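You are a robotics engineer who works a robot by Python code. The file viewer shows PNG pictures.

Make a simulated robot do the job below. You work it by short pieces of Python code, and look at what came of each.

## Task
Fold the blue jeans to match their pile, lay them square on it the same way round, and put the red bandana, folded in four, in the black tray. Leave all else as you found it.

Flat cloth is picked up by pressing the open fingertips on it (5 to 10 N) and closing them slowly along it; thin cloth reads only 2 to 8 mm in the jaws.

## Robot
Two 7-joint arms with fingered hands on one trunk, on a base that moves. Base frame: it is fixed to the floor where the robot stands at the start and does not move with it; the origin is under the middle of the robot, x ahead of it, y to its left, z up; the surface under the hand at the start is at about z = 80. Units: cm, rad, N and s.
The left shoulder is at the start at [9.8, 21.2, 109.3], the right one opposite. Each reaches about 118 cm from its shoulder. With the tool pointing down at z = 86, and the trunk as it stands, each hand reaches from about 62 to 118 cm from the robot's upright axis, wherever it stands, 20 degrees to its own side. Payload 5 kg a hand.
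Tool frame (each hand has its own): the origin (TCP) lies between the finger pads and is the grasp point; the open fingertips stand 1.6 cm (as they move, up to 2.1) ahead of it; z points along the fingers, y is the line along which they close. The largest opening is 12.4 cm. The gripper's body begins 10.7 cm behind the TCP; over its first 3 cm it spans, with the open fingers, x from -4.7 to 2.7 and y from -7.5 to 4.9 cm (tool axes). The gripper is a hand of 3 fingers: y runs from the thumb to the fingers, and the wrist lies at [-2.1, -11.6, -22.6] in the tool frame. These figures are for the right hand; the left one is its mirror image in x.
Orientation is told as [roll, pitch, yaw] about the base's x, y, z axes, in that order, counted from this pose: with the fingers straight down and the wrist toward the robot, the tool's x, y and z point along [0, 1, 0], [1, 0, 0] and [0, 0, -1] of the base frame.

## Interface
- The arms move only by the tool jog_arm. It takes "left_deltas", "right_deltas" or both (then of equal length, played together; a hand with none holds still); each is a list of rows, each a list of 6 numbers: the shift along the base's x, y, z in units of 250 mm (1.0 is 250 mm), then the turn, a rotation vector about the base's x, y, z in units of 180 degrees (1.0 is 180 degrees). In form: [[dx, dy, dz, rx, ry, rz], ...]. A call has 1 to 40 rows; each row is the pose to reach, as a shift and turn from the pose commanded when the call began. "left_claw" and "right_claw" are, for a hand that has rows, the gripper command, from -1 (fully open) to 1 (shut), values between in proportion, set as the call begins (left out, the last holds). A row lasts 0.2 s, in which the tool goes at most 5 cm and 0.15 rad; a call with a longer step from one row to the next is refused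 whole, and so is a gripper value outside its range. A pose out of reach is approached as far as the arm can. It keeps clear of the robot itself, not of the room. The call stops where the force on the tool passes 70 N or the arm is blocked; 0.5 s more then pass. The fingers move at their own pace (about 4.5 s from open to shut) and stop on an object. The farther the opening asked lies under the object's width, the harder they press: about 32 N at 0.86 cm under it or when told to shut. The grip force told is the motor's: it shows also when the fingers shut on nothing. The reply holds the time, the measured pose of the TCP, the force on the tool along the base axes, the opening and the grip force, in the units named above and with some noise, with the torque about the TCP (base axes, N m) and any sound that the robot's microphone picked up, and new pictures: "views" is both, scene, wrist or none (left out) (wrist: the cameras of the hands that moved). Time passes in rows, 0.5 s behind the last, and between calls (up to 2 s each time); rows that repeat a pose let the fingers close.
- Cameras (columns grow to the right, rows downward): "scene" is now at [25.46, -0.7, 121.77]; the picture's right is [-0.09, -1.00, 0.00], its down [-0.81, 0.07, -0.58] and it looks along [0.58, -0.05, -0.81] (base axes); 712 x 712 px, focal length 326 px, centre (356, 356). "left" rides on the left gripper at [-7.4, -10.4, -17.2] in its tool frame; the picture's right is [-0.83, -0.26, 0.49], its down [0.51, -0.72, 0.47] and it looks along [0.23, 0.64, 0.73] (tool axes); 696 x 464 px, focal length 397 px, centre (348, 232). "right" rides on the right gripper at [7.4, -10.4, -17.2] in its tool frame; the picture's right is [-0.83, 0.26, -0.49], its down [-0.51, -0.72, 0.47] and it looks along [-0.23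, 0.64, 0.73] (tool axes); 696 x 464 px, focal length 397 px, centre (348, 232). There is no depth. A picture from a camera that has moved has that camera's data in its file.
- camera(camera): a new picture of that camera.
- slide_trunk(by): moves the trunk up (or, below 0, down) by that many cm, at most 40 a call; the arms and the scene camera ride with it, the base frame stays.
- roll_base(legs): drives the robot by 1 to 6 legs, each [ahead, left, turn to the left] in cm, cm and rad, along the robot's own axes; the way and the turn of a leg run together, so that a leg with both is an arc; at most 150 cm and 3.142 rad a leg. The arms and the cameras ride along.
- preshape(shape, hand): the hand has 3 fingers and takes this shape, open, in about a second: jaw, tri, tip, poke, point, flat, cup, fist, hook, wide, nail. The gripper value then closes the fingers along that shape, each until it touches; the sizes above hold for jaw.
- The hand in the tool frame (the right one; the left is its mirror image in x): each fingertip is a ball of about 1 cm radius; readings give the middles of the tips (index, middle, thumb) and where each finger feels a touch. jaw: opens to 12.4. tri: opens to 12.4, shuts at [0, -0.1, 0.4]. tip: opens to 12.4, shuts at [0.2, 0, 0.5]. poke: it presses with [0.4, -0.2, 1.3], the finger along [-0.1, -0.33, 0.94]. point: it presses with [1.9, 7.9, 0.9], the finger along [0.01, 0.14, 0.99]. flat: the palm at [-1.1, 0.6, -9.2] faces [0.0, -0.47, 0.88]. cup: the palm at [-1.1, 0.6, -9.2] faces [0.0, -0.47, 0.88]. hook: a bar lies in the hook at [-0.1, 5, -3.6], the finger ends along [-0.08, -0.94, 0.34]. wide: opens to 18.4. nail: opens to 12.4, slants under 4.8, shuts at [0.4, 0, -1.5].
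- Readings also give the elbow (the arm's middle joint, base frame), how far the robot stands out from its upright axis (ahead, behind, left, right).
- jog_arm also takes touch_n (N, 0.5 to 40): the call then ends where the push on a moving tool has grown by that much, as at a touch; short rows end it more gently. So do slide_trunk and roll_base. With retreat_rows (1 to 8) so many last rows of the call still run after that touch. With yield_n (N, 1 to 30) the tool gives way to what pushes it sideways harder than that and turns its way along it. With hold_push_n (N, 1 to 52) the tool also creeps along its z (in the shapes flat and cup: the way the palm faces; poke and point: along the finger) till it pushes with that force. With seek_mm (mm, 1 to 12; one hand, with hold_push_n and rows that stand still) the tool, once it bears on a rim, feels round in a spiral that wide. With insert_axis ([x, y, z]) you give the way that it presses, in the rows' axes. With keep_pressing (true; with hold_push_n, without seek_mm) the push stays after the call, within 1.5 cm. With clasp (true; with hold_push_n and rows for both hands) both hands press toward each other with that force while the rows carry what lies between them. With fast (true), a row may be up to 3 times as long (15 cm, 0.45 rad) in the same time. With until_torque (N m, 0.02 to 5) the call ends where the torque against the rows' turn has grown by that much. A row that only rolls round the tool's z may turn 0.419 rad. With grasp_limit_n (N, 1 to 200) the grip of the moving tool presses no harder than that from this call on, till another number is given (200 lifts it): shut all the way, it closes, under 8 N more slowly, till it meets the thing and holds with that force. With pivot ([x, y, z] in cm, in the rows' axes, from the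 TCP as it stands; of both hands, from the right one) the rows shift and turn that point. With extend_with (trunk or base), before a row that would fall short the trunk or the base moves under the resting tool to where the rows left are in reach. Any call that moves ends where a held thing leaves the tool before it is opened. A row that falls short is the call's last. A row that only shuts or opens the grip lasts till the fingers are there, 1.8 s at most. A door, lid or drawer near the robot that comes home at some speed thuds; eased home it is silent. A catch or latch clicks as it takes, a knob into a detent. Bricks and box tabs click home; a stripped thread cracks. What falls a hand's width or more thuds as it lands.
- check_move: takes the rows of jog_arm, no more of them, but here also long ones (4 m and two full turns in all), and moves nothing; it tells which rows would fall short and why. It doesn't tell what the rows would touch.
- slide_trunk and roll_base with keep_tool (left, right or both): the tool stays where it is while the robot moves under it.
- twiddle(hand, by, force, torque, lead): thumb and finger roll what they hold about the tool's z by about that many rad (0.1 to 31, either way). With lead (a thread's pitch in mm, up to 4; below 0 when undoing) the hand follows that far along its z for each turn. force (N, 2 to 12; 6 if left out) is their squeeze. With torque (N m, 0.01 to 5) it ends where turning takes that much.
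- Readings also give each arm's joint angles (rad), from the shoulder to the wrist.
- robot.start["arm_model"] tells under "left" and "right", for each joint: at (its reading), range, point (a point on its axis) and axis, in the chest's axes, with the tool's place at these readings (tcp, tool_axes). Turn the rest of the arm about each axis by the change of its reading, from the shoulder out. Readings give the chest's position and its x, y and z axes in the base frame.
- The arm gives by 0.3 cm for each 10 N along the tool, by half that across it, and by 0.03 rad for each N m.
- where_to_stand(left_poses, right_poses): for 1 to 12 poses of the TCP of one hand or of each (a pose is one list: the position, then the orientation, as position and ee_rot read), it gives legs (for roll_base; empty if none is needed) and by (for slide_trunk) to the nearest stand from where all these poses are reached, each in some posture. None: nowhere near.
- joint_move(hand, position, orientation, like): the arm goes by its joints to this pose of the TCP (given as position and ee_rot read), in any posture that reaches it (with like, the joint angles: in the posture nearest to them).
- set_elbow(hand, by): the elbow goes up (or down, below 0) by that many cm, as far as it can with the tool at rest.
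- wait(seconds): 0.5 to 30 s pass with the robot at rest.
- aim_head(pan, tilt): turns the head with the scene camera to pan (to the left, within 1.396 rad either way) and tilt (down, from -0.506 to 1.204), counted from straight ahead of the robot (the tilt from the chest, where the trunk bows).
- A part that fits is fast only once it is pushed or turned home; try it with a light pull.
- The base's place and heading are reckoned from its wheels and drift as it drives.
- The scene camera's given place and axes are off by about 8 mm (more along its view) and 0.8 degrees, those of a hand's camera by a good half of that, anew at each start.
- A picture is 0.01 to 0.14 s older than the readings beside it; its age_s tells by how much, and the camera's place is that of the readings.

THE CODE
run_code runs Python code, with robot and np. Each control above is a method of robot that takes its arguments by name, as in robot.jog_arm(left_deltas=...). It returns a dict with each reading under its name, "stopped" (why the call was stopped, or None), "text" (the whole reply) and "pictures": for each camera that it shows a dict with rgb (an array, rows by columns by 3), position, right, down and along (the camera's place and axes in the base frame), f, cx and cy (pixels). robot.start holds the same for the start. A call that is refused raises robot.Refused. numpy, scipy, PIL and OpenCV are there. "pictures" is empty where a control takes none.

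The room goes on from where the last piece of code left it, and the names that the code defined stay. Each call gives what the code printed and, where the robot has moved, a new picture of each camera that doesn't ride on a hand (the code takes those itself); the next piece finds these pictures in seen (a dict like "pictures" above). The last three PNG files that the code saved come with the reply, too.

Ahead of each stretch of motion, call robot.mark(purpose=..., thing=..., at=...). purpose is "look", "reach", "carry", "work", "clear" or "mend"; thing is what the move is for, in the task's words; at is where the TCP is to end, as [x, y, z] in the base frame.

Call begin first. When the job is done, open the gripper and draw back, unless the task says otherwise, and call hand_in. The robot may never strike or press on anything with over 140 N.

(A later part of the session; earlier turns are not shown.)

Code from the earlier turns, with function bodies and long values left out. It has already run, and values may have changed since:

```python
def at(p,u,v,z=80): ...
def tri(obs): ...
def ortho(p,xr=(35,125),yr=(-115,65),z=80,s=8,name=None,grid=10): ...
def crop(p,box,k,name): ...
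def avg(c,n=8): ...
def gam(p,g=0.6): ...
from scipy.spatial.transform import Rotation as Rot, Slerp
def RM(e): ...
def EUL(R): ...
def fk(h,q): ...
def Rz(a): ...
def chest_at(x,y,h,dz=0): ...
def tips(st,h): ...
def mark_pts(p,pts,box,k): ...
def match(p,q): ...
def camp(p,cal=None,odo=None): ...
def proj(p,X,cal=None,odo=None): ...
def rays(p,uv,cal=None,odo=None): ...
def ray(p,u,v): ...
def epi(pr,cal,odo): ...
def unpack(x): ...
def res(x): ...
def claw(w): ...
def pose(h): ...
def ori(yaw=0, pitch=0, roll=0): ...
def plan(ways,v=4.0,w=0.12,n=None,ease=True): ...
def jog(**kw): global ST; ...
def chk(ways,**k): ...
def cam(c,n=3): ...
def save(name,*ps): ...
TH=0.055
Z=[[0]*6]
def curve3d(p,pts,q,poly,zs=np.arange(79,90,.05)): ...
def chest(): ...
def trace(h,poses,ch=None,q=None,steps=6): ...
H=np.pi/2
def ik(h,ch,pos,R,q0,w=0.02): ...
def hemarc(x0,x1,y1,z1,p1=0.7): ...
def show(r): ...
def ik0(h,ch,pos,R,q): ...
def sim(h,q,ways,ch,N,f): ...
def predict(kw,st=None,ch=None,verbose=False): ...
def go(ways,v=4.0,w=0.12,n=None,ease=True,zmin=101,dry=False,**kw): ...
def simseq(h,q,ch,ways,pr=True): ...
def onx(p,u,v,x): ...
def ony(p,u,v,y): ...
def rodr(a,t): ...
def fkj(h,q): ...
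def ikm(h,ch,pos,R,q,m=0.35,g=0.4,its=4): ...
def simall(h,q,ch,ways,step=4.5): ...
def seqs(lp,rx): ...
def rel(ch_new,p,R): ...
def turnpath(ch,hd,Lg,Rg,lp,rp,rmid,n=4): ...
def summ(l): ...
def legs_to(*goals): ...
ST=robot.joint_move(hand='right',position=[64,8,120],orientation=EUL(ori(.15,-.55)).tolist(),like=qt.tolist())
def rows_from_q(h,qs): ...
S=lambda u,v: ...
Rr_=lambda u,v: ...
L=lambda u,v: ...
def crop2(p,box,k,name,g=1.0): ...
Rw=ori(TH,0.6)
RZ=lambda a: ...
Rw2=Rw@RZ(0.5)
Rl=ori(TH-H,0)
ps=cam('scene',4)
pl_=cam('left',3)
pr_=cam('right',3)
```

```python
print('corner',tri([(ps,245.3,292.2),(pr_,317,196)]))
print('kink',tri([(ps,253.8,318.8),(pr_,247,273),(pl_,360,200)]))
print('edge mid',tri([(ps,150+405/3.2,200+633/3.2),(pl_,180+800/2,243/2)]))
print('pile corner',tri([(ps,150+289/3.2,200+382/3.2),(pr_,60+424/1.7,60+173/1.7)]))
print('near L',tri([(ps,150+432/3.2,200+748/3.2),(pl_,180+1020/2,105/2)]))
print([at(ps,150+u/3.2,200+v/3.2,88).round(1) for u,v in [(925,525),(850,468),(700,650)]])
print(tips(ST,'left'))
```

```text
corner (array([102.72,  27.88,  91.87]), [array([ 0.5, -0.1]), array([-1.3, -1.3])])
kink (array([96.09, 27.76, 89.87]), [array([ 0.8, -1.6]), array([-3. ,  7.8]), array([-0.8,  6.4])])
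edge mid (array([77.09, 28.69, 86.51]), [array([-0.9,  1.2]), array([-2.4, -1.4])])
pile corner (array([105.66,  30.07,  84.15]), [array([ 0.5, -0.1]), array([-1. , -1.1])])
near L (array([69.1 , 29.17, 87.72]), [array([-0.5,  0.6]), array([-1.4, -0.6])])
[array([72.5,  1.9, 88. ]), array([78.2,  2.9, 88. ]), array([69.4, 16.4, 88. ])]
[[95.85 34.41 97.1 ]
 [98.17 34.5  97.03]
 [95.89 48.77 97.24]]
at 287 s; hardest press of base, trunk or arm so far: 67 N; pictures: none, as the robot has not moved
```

```python
robot.mark(purpose="reach",thing="blue jeans (hold the left edge of the waist)",at=[92,33.9,88])
r=go(dict(left=[((93,36.5,95.5),Rl),((92,33.9,92),Rl)]),v=2)
r=go(dict(left=[((92,33.9,86.3),Rl)]),v=0.6,ease=False,touch_n=5.0)
ps=cam('scene',4); pl_=cam('left',3); pr_=cam('right',3)
crop2(ps,(150,200,480,480),3.2,'a.png',0.8); crop(pl_,(180,0,696,400),2,'b.png'); crop(pr_,(60,60,696,464),1.7,'c.png')
```

```text
pred {'left': {'elmin': 112.4, 'elend': 112.4, 'wrist': 114.6, 'err': 0.0, 'margin': 0.5, 'q': [2.41, 1.29, -1.71, 1.98, 1.84, -0.99, -0.31]}}
t 289.2 stopped: None
  left [92.02, 33.91, 92.03] [0.0, 0.0, -1.516] F [-0.1, -0.2, -0.1] open 12.38 grip 0.1 elbow [76.5, 86.39, 112.51] q [2.423, 1.288, -1.717, 1.979, 1.845, -0.99, -0.314]
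  right [99.05, 21.8, 94.48] [0.103, 0.59, 0.243] F [-0.2, -0.3, -0.6] open 0.0 grip 25.0 elbow [60.51, 5.7, 115.1] q [2.32, -0.148, -1.546, 0.782, 1.726, -1.593, 0.19]
pred {'left': {'elmin': 111.2, 'elend': 111.2, 'wrist': 108.9, 'err': 0.0, 'margin': 0.53, 'q': [2.35, 1.29, -1.76, 1.99, 1.79, -0.9, -0.33]}}
t 291.9 stopped: stopped in row 10 (left hand): the force on the tool changed by as much as was asked; the commanded pose now lies on the row's line, as far along as the tool got
  left [92.0, 33.85, 87.71] [0.0, -0.011, -1.515] F [-0.3, 0.2, 3.5] open 12.38 grip 0.1 elbow [76.4, 86.61, 111.51] q [2.375, 1.295, -1.758, 1.988, 1.808, -0.908, -0.332]
  right [98.97, 21.81, 94.3] [0.103, 0.59, 0.243] F [-0.7, 0.0, -2.8] open 0.0 grip 24.9 elbow [60.4, 5.49, 114.99] q [2.318, -0.145, -1.546, 0.791, 1.724, -1.592, 0.194]
  > stopped in row 10 (left hand): the force on the tool changed by as much as was asked; the commanded pose now lies on the row's line, as far along as the tool got
at 292 s; hardest press of base, trunk or arm so far: 67 N; pictures: scene, a.png, b.png, c.png
```

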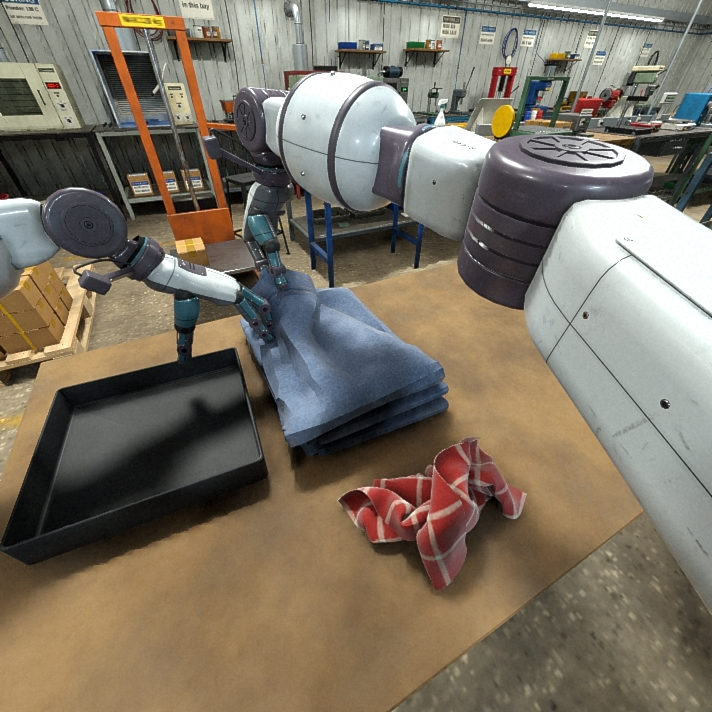

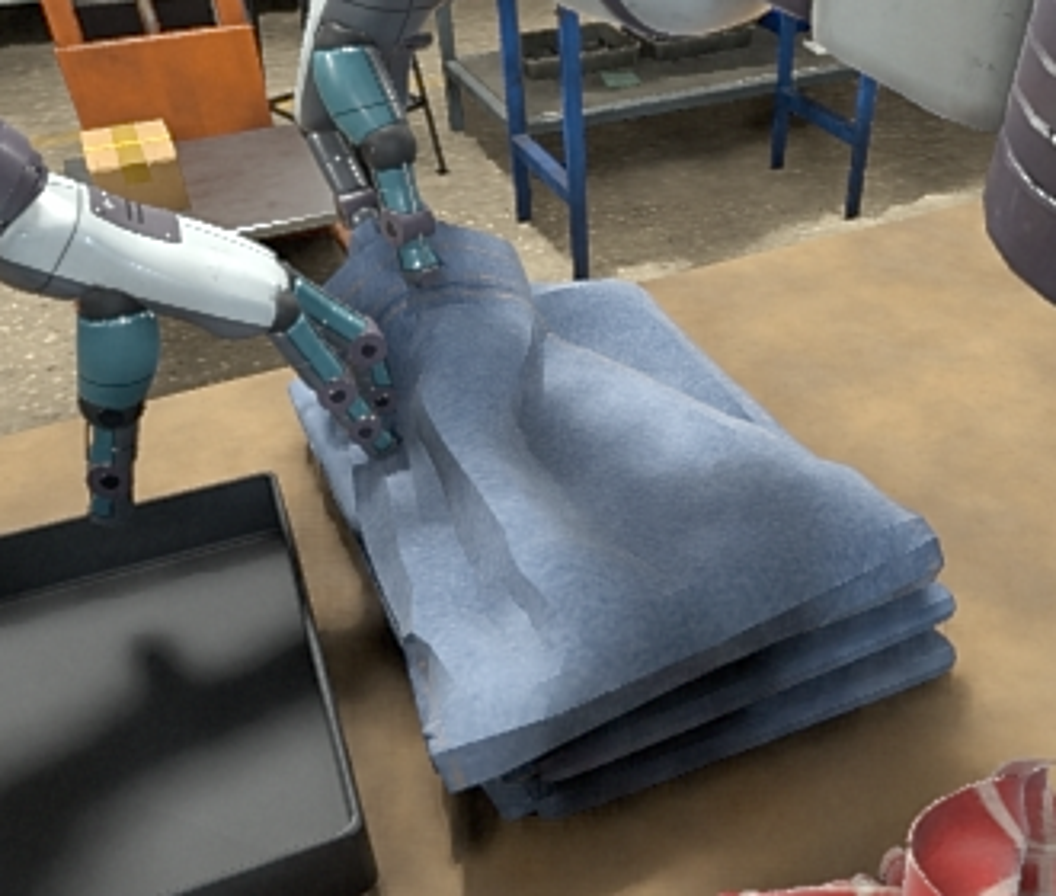

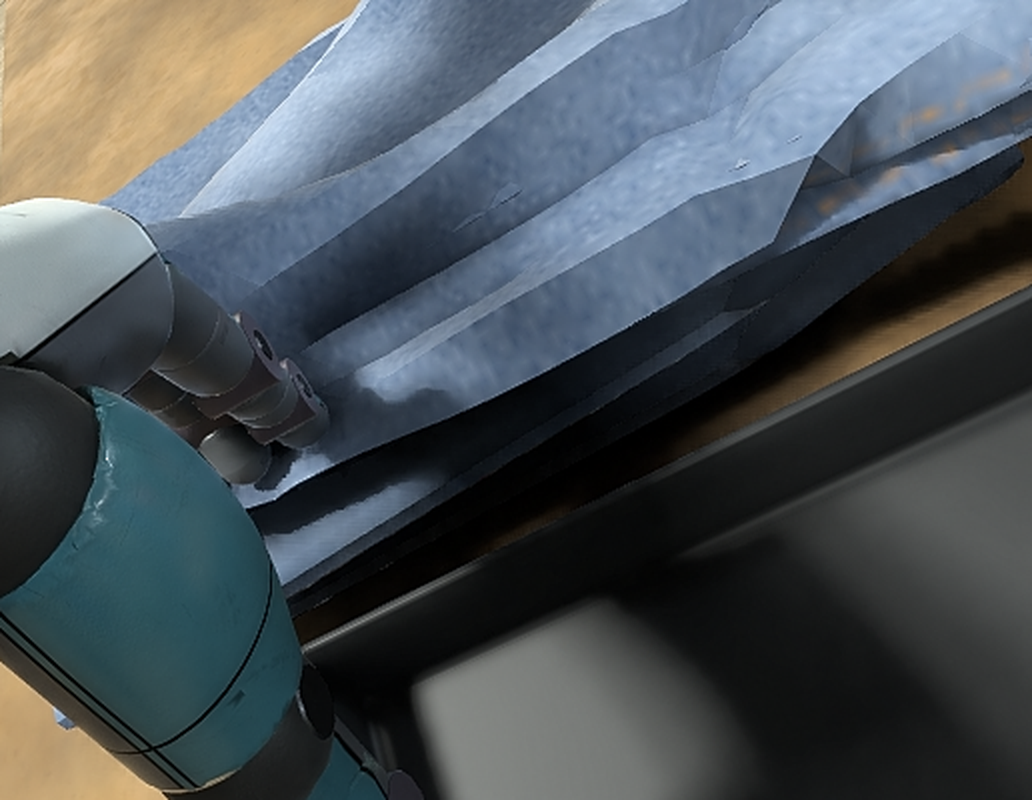

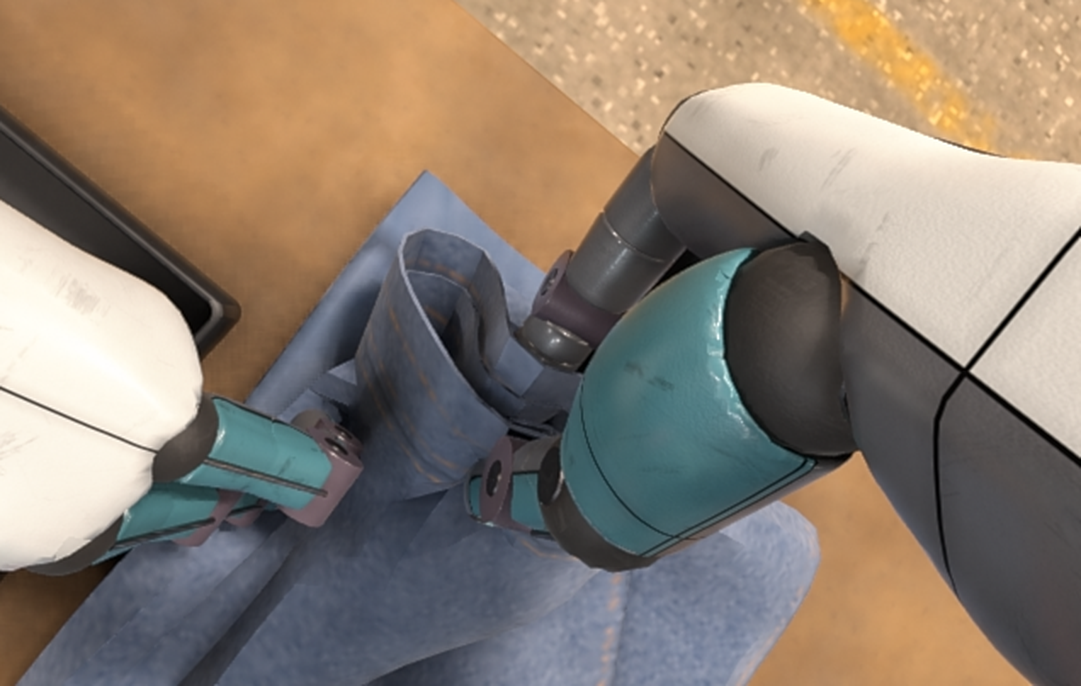

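```python
robot.mark(purpose="work",thing="blue jeans (straighten the waistband)",at=[99.3,10,91.3])
pL,RL=pose('left')
r=go(dict(right=[((99.2,19.8,92.8),Rw),((99.2,18.8,91.4),Rw)],left=[(pL+[0,0.1,-0.35],RL),(pL+[0,0.2,-0.65],RL)]),v=1.0)
ps=cam('scene',4); pl_=cam('left',3); pr_=cam('right',3)
crop2(ps,(150,200,480,480),3.2,'a.png',0.8); crop(pr_,(60,60,696,464),1.7,'c.png')
```

```text
pred {'left': {'elmin': 111.3, 'elend': 111.3, 'wrist': 109.5, 'err': 0.0, 'margin': 0.52, 'q': [2.37, 1.3, -1.76, 1.99, 1.8, -0.9, -0.34]}, 'right': {'elmin': 114.3, 'elend': 114.3, 'wrist': 116.5, 'err': 0.0, 'margin': 0.26, 'q': [2.31, -0.12, -1.6, 0.82, 1.67, -1.57, 0.31]}}
t 294.0 stopped: None
  left [91.98, 34.02, 87.29] [0.002, -0.018, -1.519] F [-1.4, 0.2, 6.2] open 12.27 grip 0.0 elbow [76.21, 86.82, 111.31] q [2.365, 1.302, -1.758, 1.99, 1.81, -0.895, -0.344]
  right [99.17, 18.82, 91.5] [0.004, 0.599, 0.059] F [0.2, -0.1, -0.1] open 0.0 grip 24.9 elbow [60.11, 4.3, 114.11] q [2.302, -0.119, -1.59, 0.817, 1.658, -1.574, 0.311]
at 294 s; hardest press of base, trunk or arm so far: 67 N; pictures: scene, a.png, c.png
```

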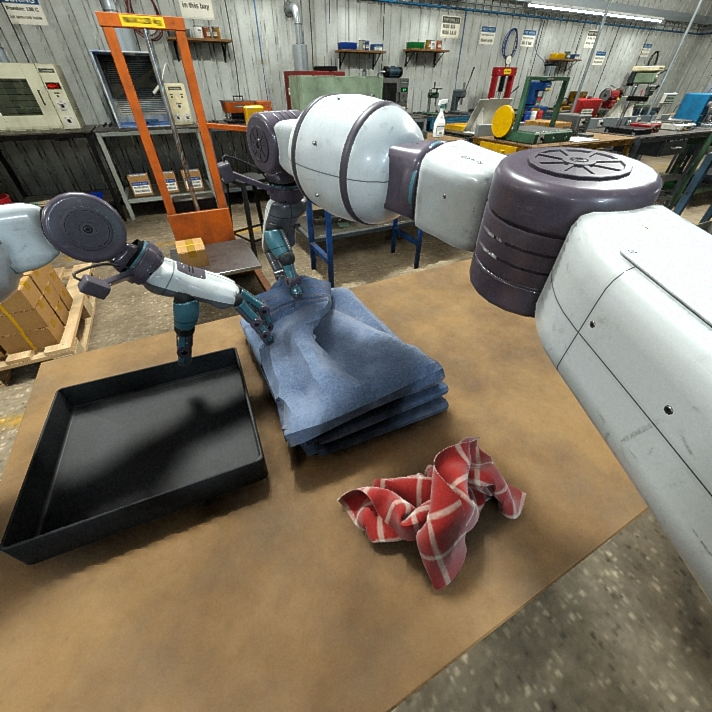

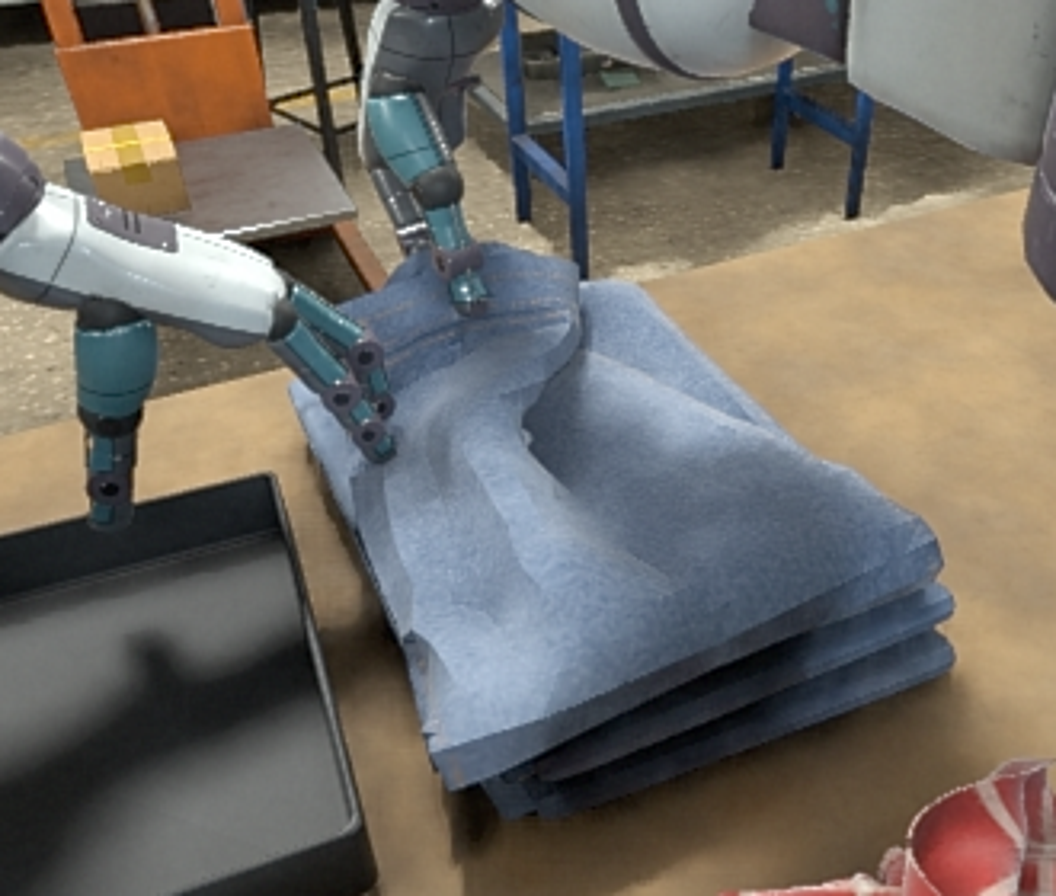

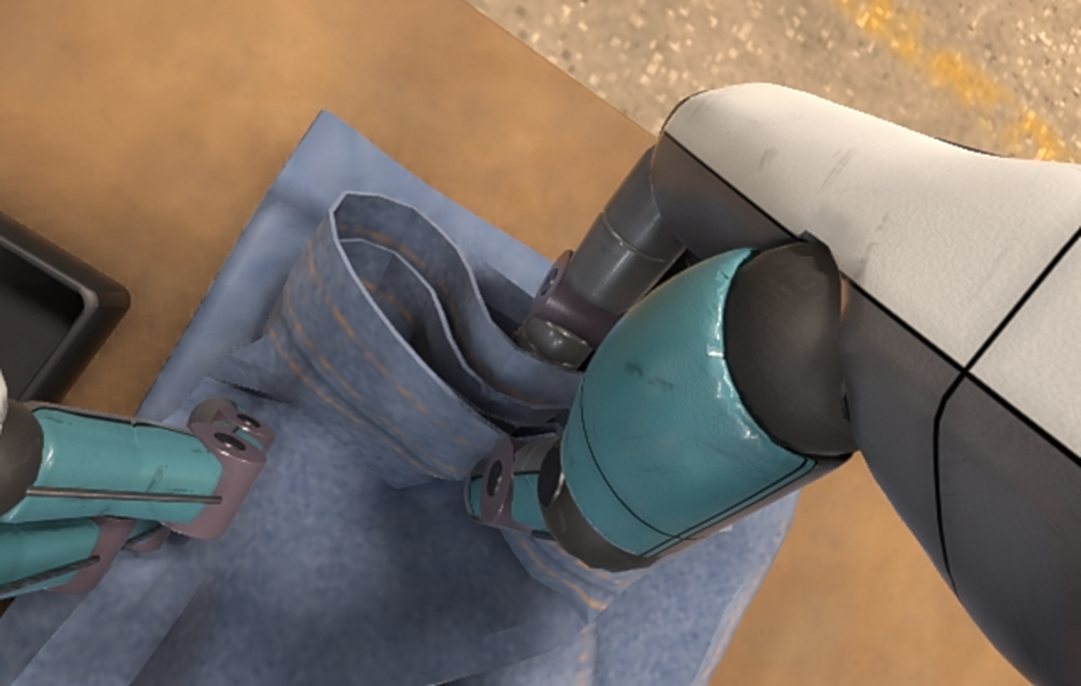

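```python
r=jog(right_deltas=Z*4,right_claw=claw(2.6))
r=go(dict(right=[((99.0,14,91.8),Rw),((99.0,9.8,91.8),Rw)]),v=1.0)
ps=cam('scene',4); pl_=cam('left',3); pr_=cam('right',3)
crop2(ps,(150,200,480,480),3.2,'a.png',0.8); crop(pr_,(60,60,696,464),1.7,'c.png')
```

```text
t 296.1 stopped: None
  left [91.98, 34.07, 87.25] [0.002, -0.016, -1.517] F [-1.4, 1.5, 5.8] open 12.15 grip 0.1 elbow [76.21, 86.82, 111.31] q [2.365, 1.3, -1.758, 1.99, 1.808, -0.895, -0.342]
  right [99.17, 18.84, 91.51] [0.004, 0.599, 0.059] F [0.1, -0.6, 0.0] open 2.55 grip 0.0 elbow [60.11, 4.3, 114.11] q [2.302, -0.119, -1.59, 0.817, 1.658, -1.574, 0.311]
pred {'right': {'elmin': 114.1, 'elend': 114.1, 'wrist': 116.7, 'err': 0.0, 'margin': 0.29, 'q': [2.3, -0.04, -1.59, 0.76, 1.65, -1.58, 0.18]}}
t 299.0 stopped: None
  left [91.94, 34.07, 87.24] [0.001, -0.016, -1.515] F [-1.7, 1.4, 5.8] open 12.06 grip 0.0 elbow [76.2, 86.91, 111.28] q [2.365, 1.302, -1.759, 1.991, 1.806, -0.895, -0.339]
  right [99.07, 9.78, 91.79] [-0.005, 0.602, 0.047] F [-0.2, -0.1, -0.2] open 2.49 grip 0.0 elbow [58.7, 1.2, 114.12] q [2.3, -0.049, -1.595, 0.75, 1.653, -1.585, 0.183]
at 299 s; hardest press of base, trunk or arm so far: 67 N; pictures: scene, a.png, c.png
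```

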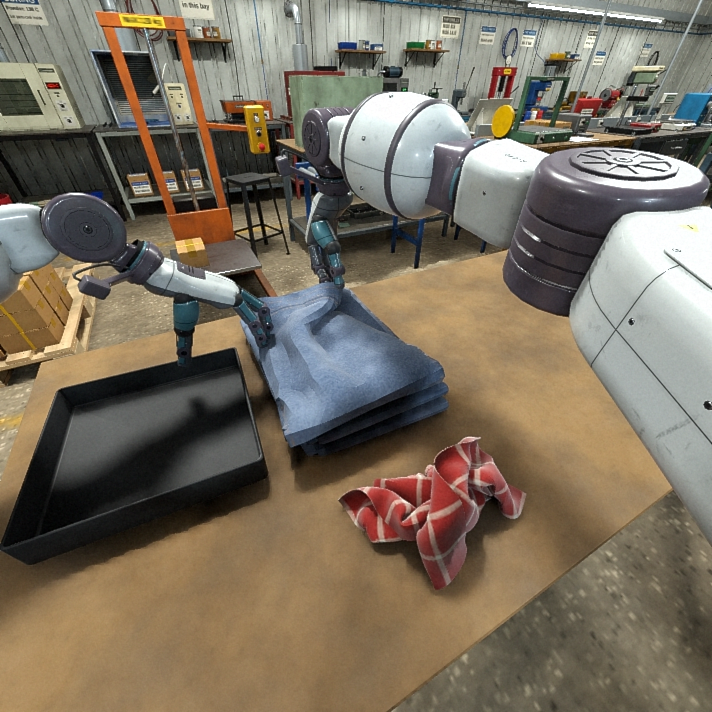

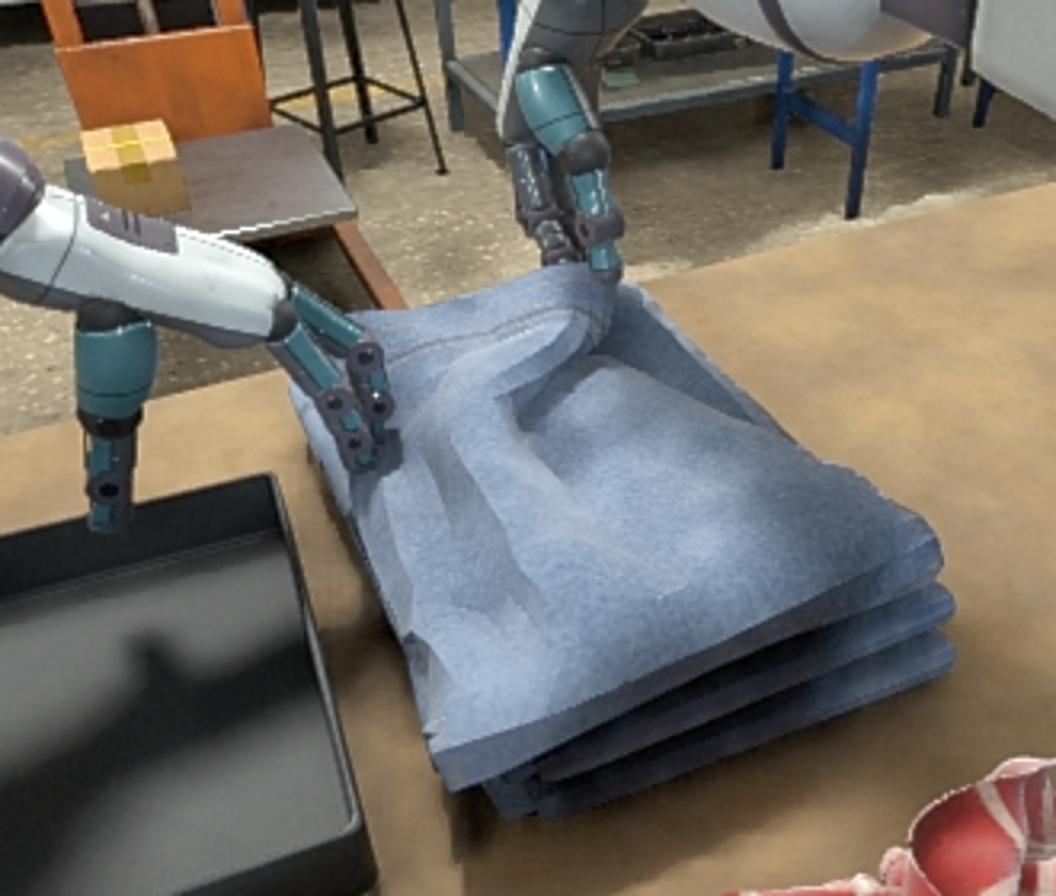

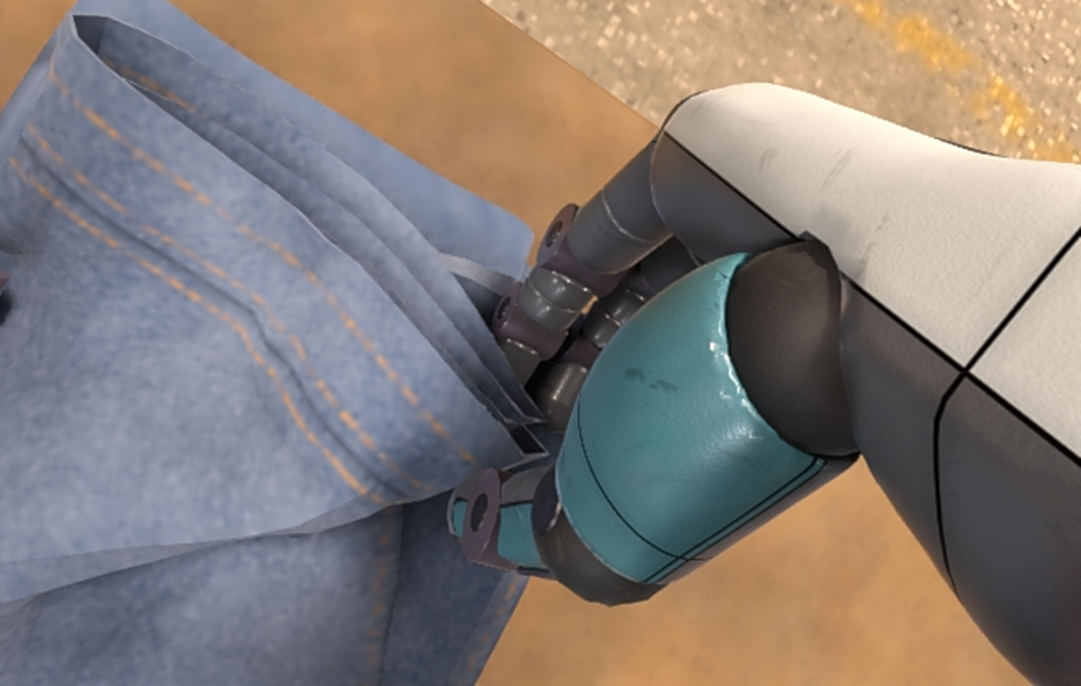

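```python
ps=cam('scene',8); pl_=cam('left',4); pr_=cam('right',4)
crop2(ps,(270,250,400,350),8,'a.png',0.7); crop2(pr_,(260,170,440,440),4,'b.png',0.6); crop2(pl_,(150,0,500,260),3,'c.png',0.8)
print(tips(ST,'right'))
print('L corner',at(pr_,60+75/1.7,60+17/1.7,89.5), at(pr_,60+75/1.7,60+17/1.7,90.5))
```

```text
[[100.63  10.78  90.09]
 [100.63   8.3   90.22]
 [ 96.89   9.65  92.78]]
L corner [102.58  27.24  89.5 ] [102.45  26.81  90.5 ]
at 299 s; hardest press of base, trunk or arm so far: 67 N; pictures: a.png, b.png, c.png
```

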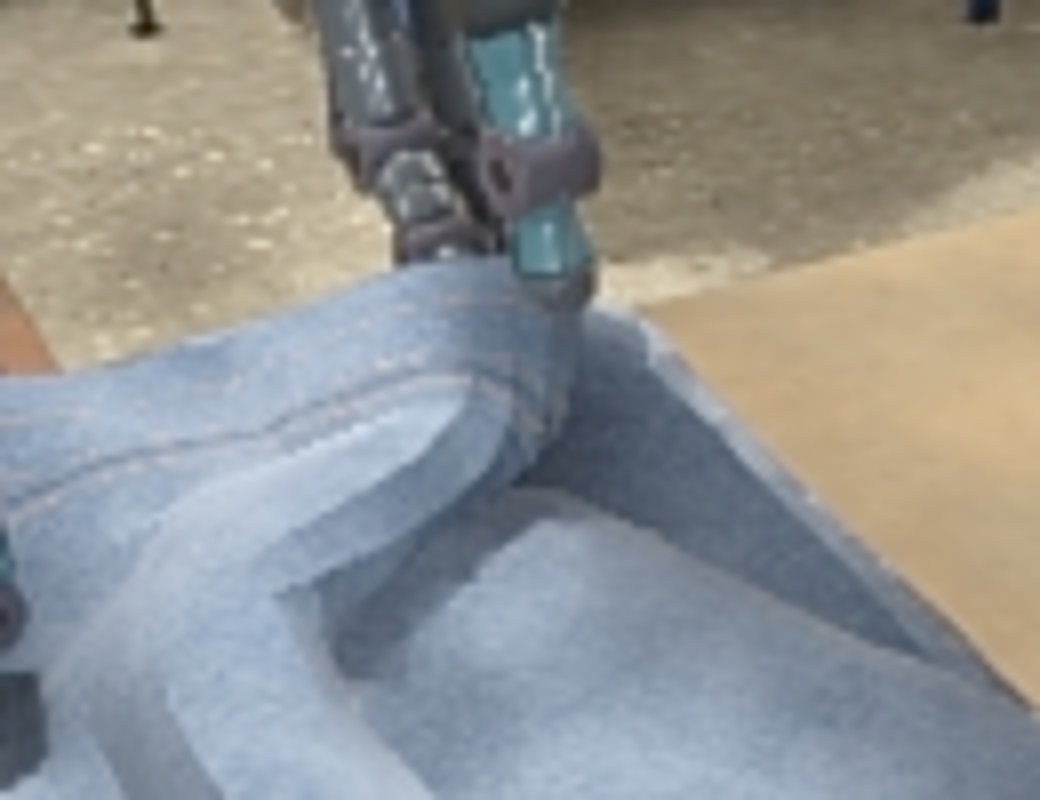

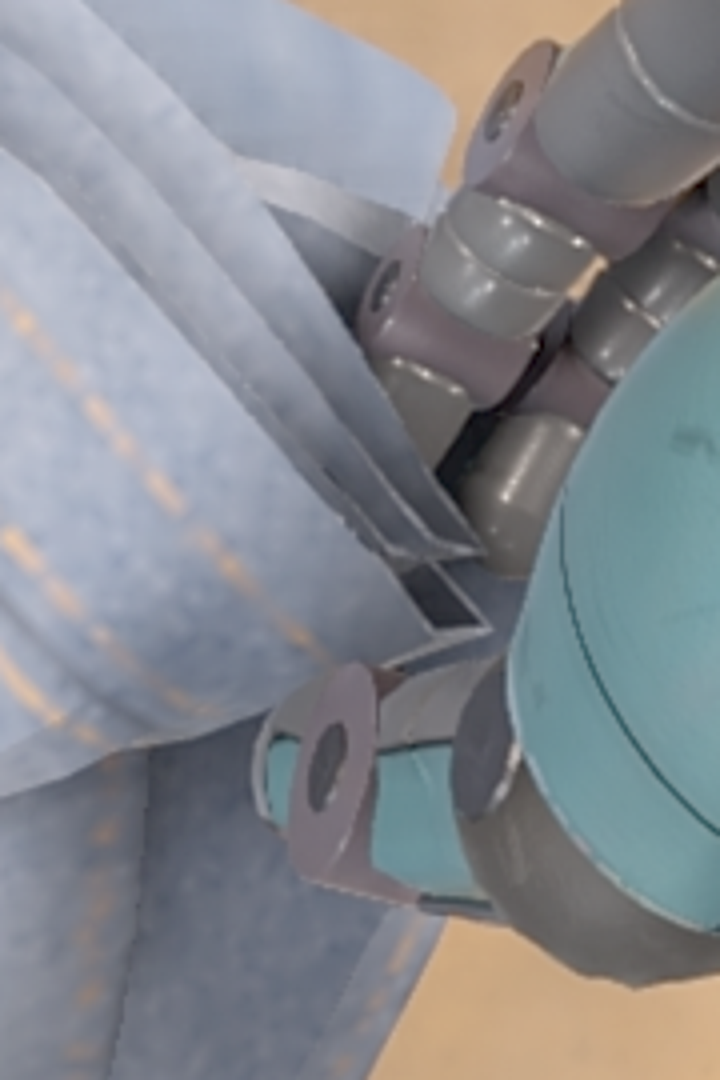

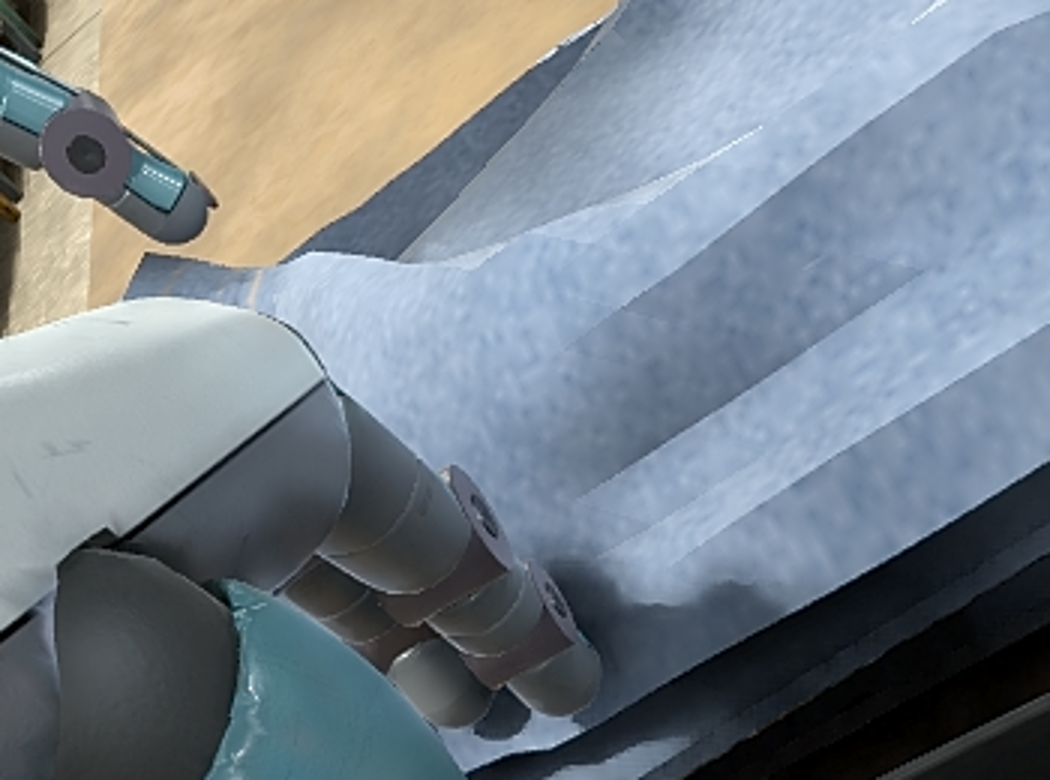

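```python
print('edge top',tri([(pl_,198,84),(pr_,367.5,330)]))
print('seam',tri([(pl_,150+257/3,272/3),(pr_,260+100/4,170+740/4),(ps,270+475/8,250+375/8)]))
for z in (88.5,89.5,90.5,91.5,92.5): print(z,at(pr_,382.5,327.5,z).round(1),at(pr_,380,307.5,z).round(1),at(pr_,260+330/4,170+480/4,z).round(1),at(ps,270+545/8,250+440/8,z).round(1))
for p,e in ((0.6,(102,8,91)),(0.4,(104.5,7.5,91)),(0.3,(105.5,7.5,91)),(0.3,(109,7,95))):
    pl=plan(dict(right=[(e,ori(TH,p))]),2,0.12,None,True)
    print(p,e,predict(pl), robot.check_move(**pl)['text'].split('\n')[0][:150])
```

```text
edge top (array([98.54,  9.5 , 92.64]), [array([-0.5,  0.9]), array([-0. ,  1.9])])
seam (array([95.32, 12.51, 91.37]), [array([0.2, 1. ]), array([-5.4, -3.2]), array([ 1.7, -0.9])])
88.5 [99.   7.  88.5] [99.9  7.9 88.5] [99.6 10.5 88.5] [96.  10.8 88.5]
89.5 [99.   7.5 89.5] [99.9  8.3 89.5] [99.6 10.8 89.5] [94.5 11.4 89.5]
90.5 [99.1  8.  90.5] [99.9  8.7 90.5] [99.6 11.1 90.5] [92.9 12.  90.5]
91.5 [99.1  8.4 91.5] [99.9  9.1 91.5] [99.7 11.4 91.5] [91.4 12.5 91.5]
92.5 [99.1  8.9 92.5] [99.9  9.5 92.5] [99.7 11.7 92.5] [89.8 13.1 92.5]
0.6 (102, 8, 91) {'right': {'elmin': 113.2, 'elend': 113.2, 'wrist': 116.1, 'err': 0.0, 'margin': 0.22, 'q': [2.28, -0.18, -1.6, 0.45, 1.65, -1.58, 0.0]}} every row is in reach
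0.4 (104.5, 7.5, 91) {'right': {'elmin': 113.3, 'elend': 113.3, 'wrist': 116.3, 'err': 0.0, 'margin': 0.35, 'q': [2.28, -0.05, -1.57, 0.69, 1.6, -1.39, 0.12]}} every row is in reach
0.3 (105.5, 7.5, 91) {'right': {'elmin': 113.1, 'elend': 113.1, 'wrist': 116.0, 'err': 0.0, 'margin': 0.36, 'q': [2.28, 0.01, -1.57, 0.8, 1.57, -1.29, 0.18]}} every row is in reach
0.3 (109, 7, 95) {'right': {'elmin': 114.2, 'elend': 114.9, 'wrist': 117.2, 'err': 0.0, 'margin': 0.23, 'q': [2.32, -0.17, -1.54, 0.43, 1.62, -1.34, -0.02]}} every row is in reach
at 299 s; hardest press of base, trunk or arm so far: 67 N; pictures: scene
```

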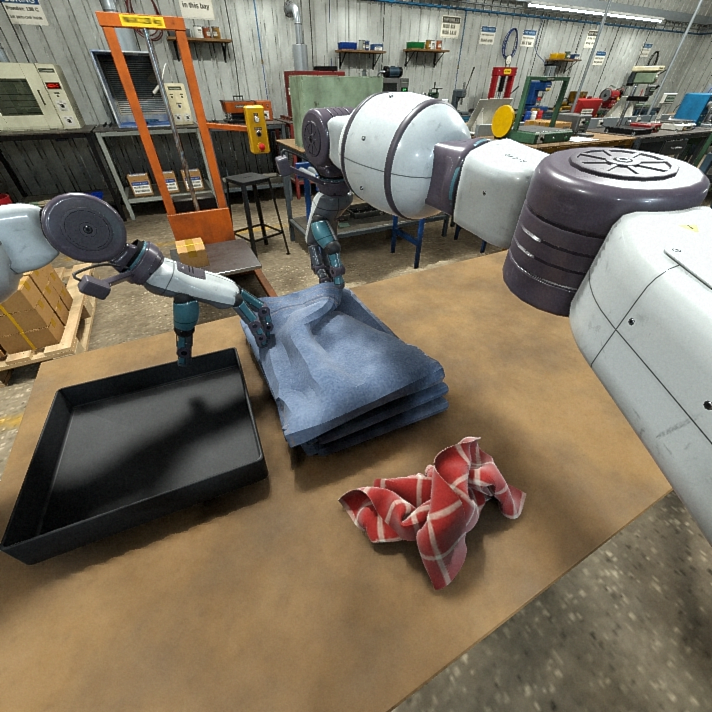

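```python
robot.mark(purpose="reach",thing="blue jeans (waistband's right corner)",at=[96.8,10.8,91.7])
r=go(dict(right=[((98.6,10.7,91.9),Rw),((96.7,10.8,91.8),Rw)]),v=0.6,right_claw=claw(4.2))
p1=cam('right',2)
r=jog(right_deltas=Z*3,right_claw=1,grasp_limit_n=18)
ps=cam('scene',4); pl_=cam('left',3); pr_=cam('right',3)
crop2(ps,(270,250,400,350),7,'a.png',0.7); save('b.png',p1,pr_); crop2(pl_,(150,0,500,260),2.5,'c.png',0.8)
```

```text
pred {'right': {'elmin': 114.2, 'elend': 114.3, 'wrist': 116.9, 'err': 0.0, 'margin': 0.35, 'q': [2.3, 0.02, -1.59, 0.92, 1.66, -1.58, 0.27]}}
t 300.9 stopped: None
  left [91.95, 34.09, 87.22] [0.001, -0.014, -1.515] F [-0.7, 1.5, 5.3] open 11.54 grip 0.0 elbow [76.2, 86.91, 111.28] q [2.365, 1.302, -1.759, 1.991, 1.806, -0.895, -0.339]
  right [96.62, 10.8, 91.84] [0.0, 0.597, 0.059] F [0.4, -0.4, -0.3] open 4.18 grip 0.0 elbow [56.98, -2.12, 114.61] q [2.309, 0.028, -1.602, 0.925, 1.665, -1.569, 0.271]
t 305.2 stopped: None
  left [91.94, 34.08, 87.24] [0.002, -0.016, -1.517] F [-1.2, 1.6, 5.6] open 11.57 grip 0.2 elbow [76.2, 86.91, 111.28] q [2.365, 1.302, -1.759, 1.991, 1.806, -0.895, -0.34]
  right [96.67, 10.81, 91.79] [0.002, 0.597, 0.059] F [0.5, 0.1, -0.2] open 0.0 grip 17.6 elbow [57.01, -2.01, 114.49] q [2.309, 0.026, -1.602, 0.92, 1.665, -1.569, 0.269]
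at 312 s; hardest press of base, trunk or arm so far: 67 N; pictures: scene, a.png, b.png, c.png
```

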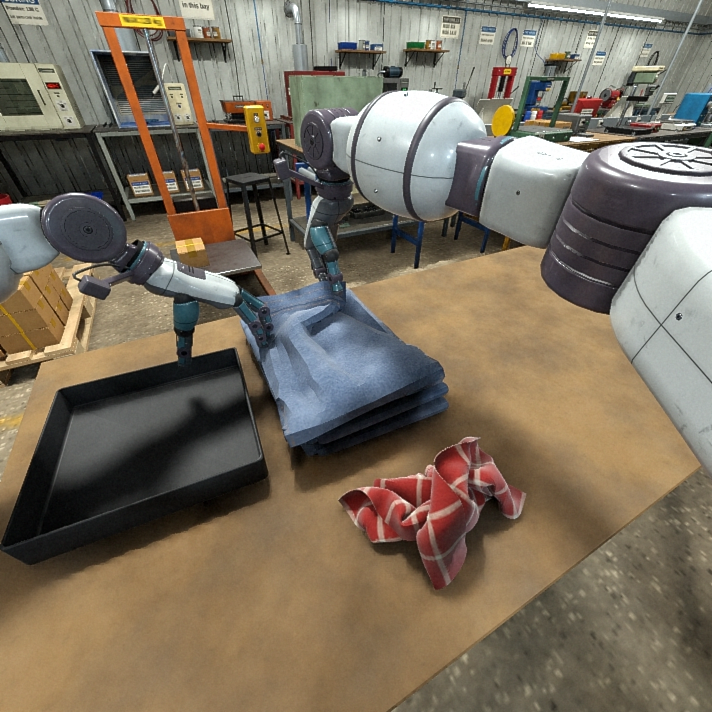

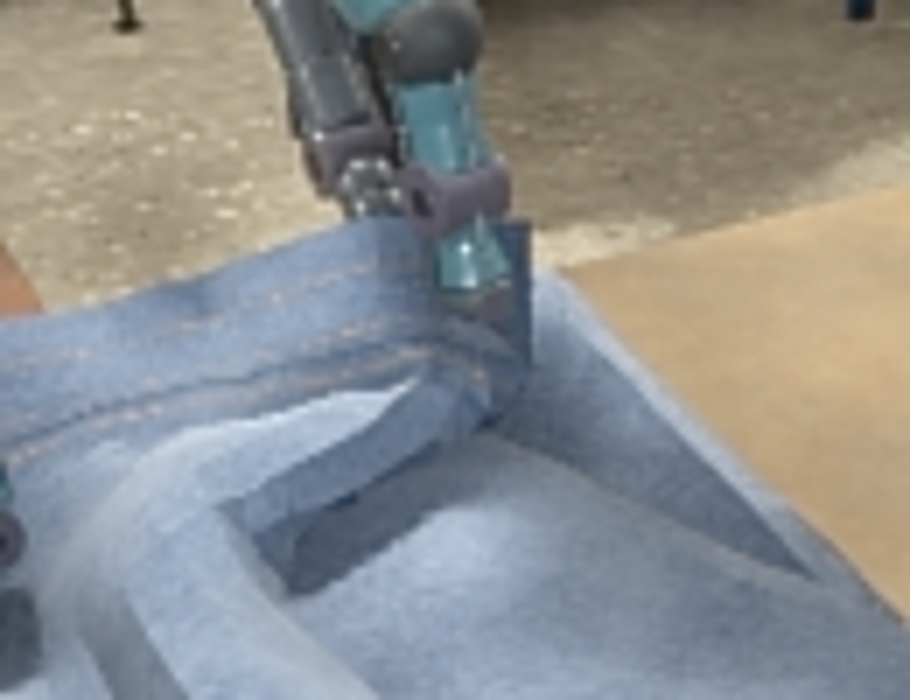

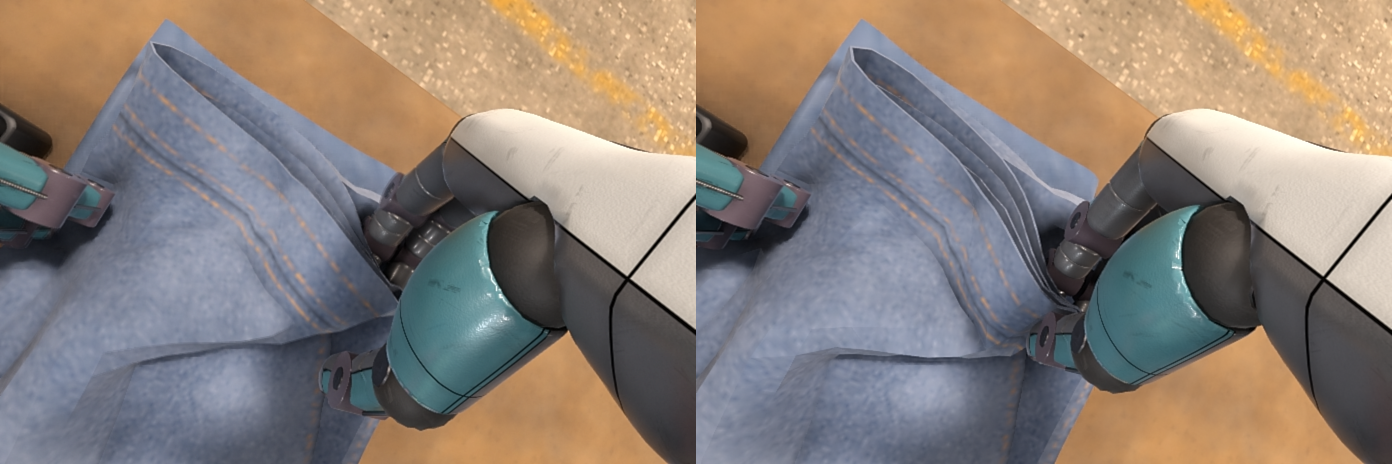

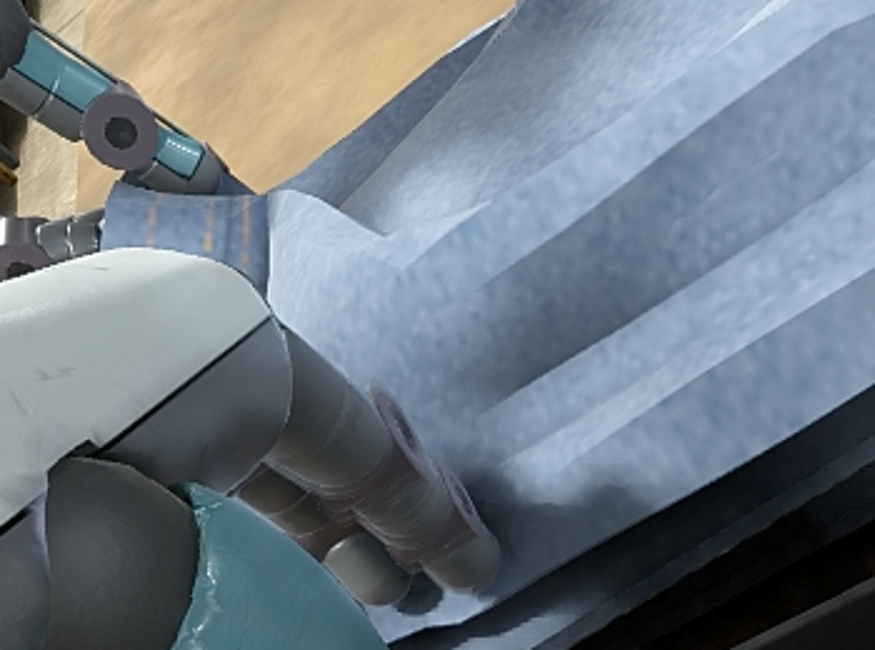

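```python
robot.mark(purpose="work",thing="blue jeans (draw the waistband's corner to the pile's corner)",at=[102.8,9.3,91.5])
r=go(dict(right=[((100,10,92.6),ori(TH,0.55)),((102.8,9.3,91.6),ori(TH,0.45))]),v=1.0)
ps=cam('scene',4); pl_=cam('left',3); pr_=cam('right',3)
crop2(ps,(200,220,480,480),3.6,'a.png',0.8); save('b.png',pl_,pr_)
ortho(ps,xr=(60,115),yr=(-8,38),z=88.5,s=16,name='c.png',grid=5);
```

```text
pred {'right': {'elmin': 114.0, 'elend': 114.0, 'wrist': 116.9, 'err': 0.0, 'margin': 0.36, 'q': [2.3, -0.04, -1.59, 0.75, 1.62, -1.44, 0.17]}}
t 314.9 stopped: None
  left [92.0, 34.01, 87.24] [0.002, -0.018, -1.515] F [0.1, -1.9, 5.0] open 11.83 grip 0.1 elbow [76.28, 86.81, 111.29] q [2.365, 1.3, -1.759, 1.99, 1.806, -0.894, -0.339]
  right [102.69, 9.44, 91.54] [-0.004, 0.457, 0.058] F [-3.8, 4.4, -2.1] open 0.0 grip 17.6 elbow [58.69, 1.0, 113.71] q [2.29, -0.044, -1.569, 0.747, 1.6, -1.452, 0.168]
at 315 s; hardest press of base, trunk or arm so far: 67 N; pictures: scene, a.png, b.png, c.png
```

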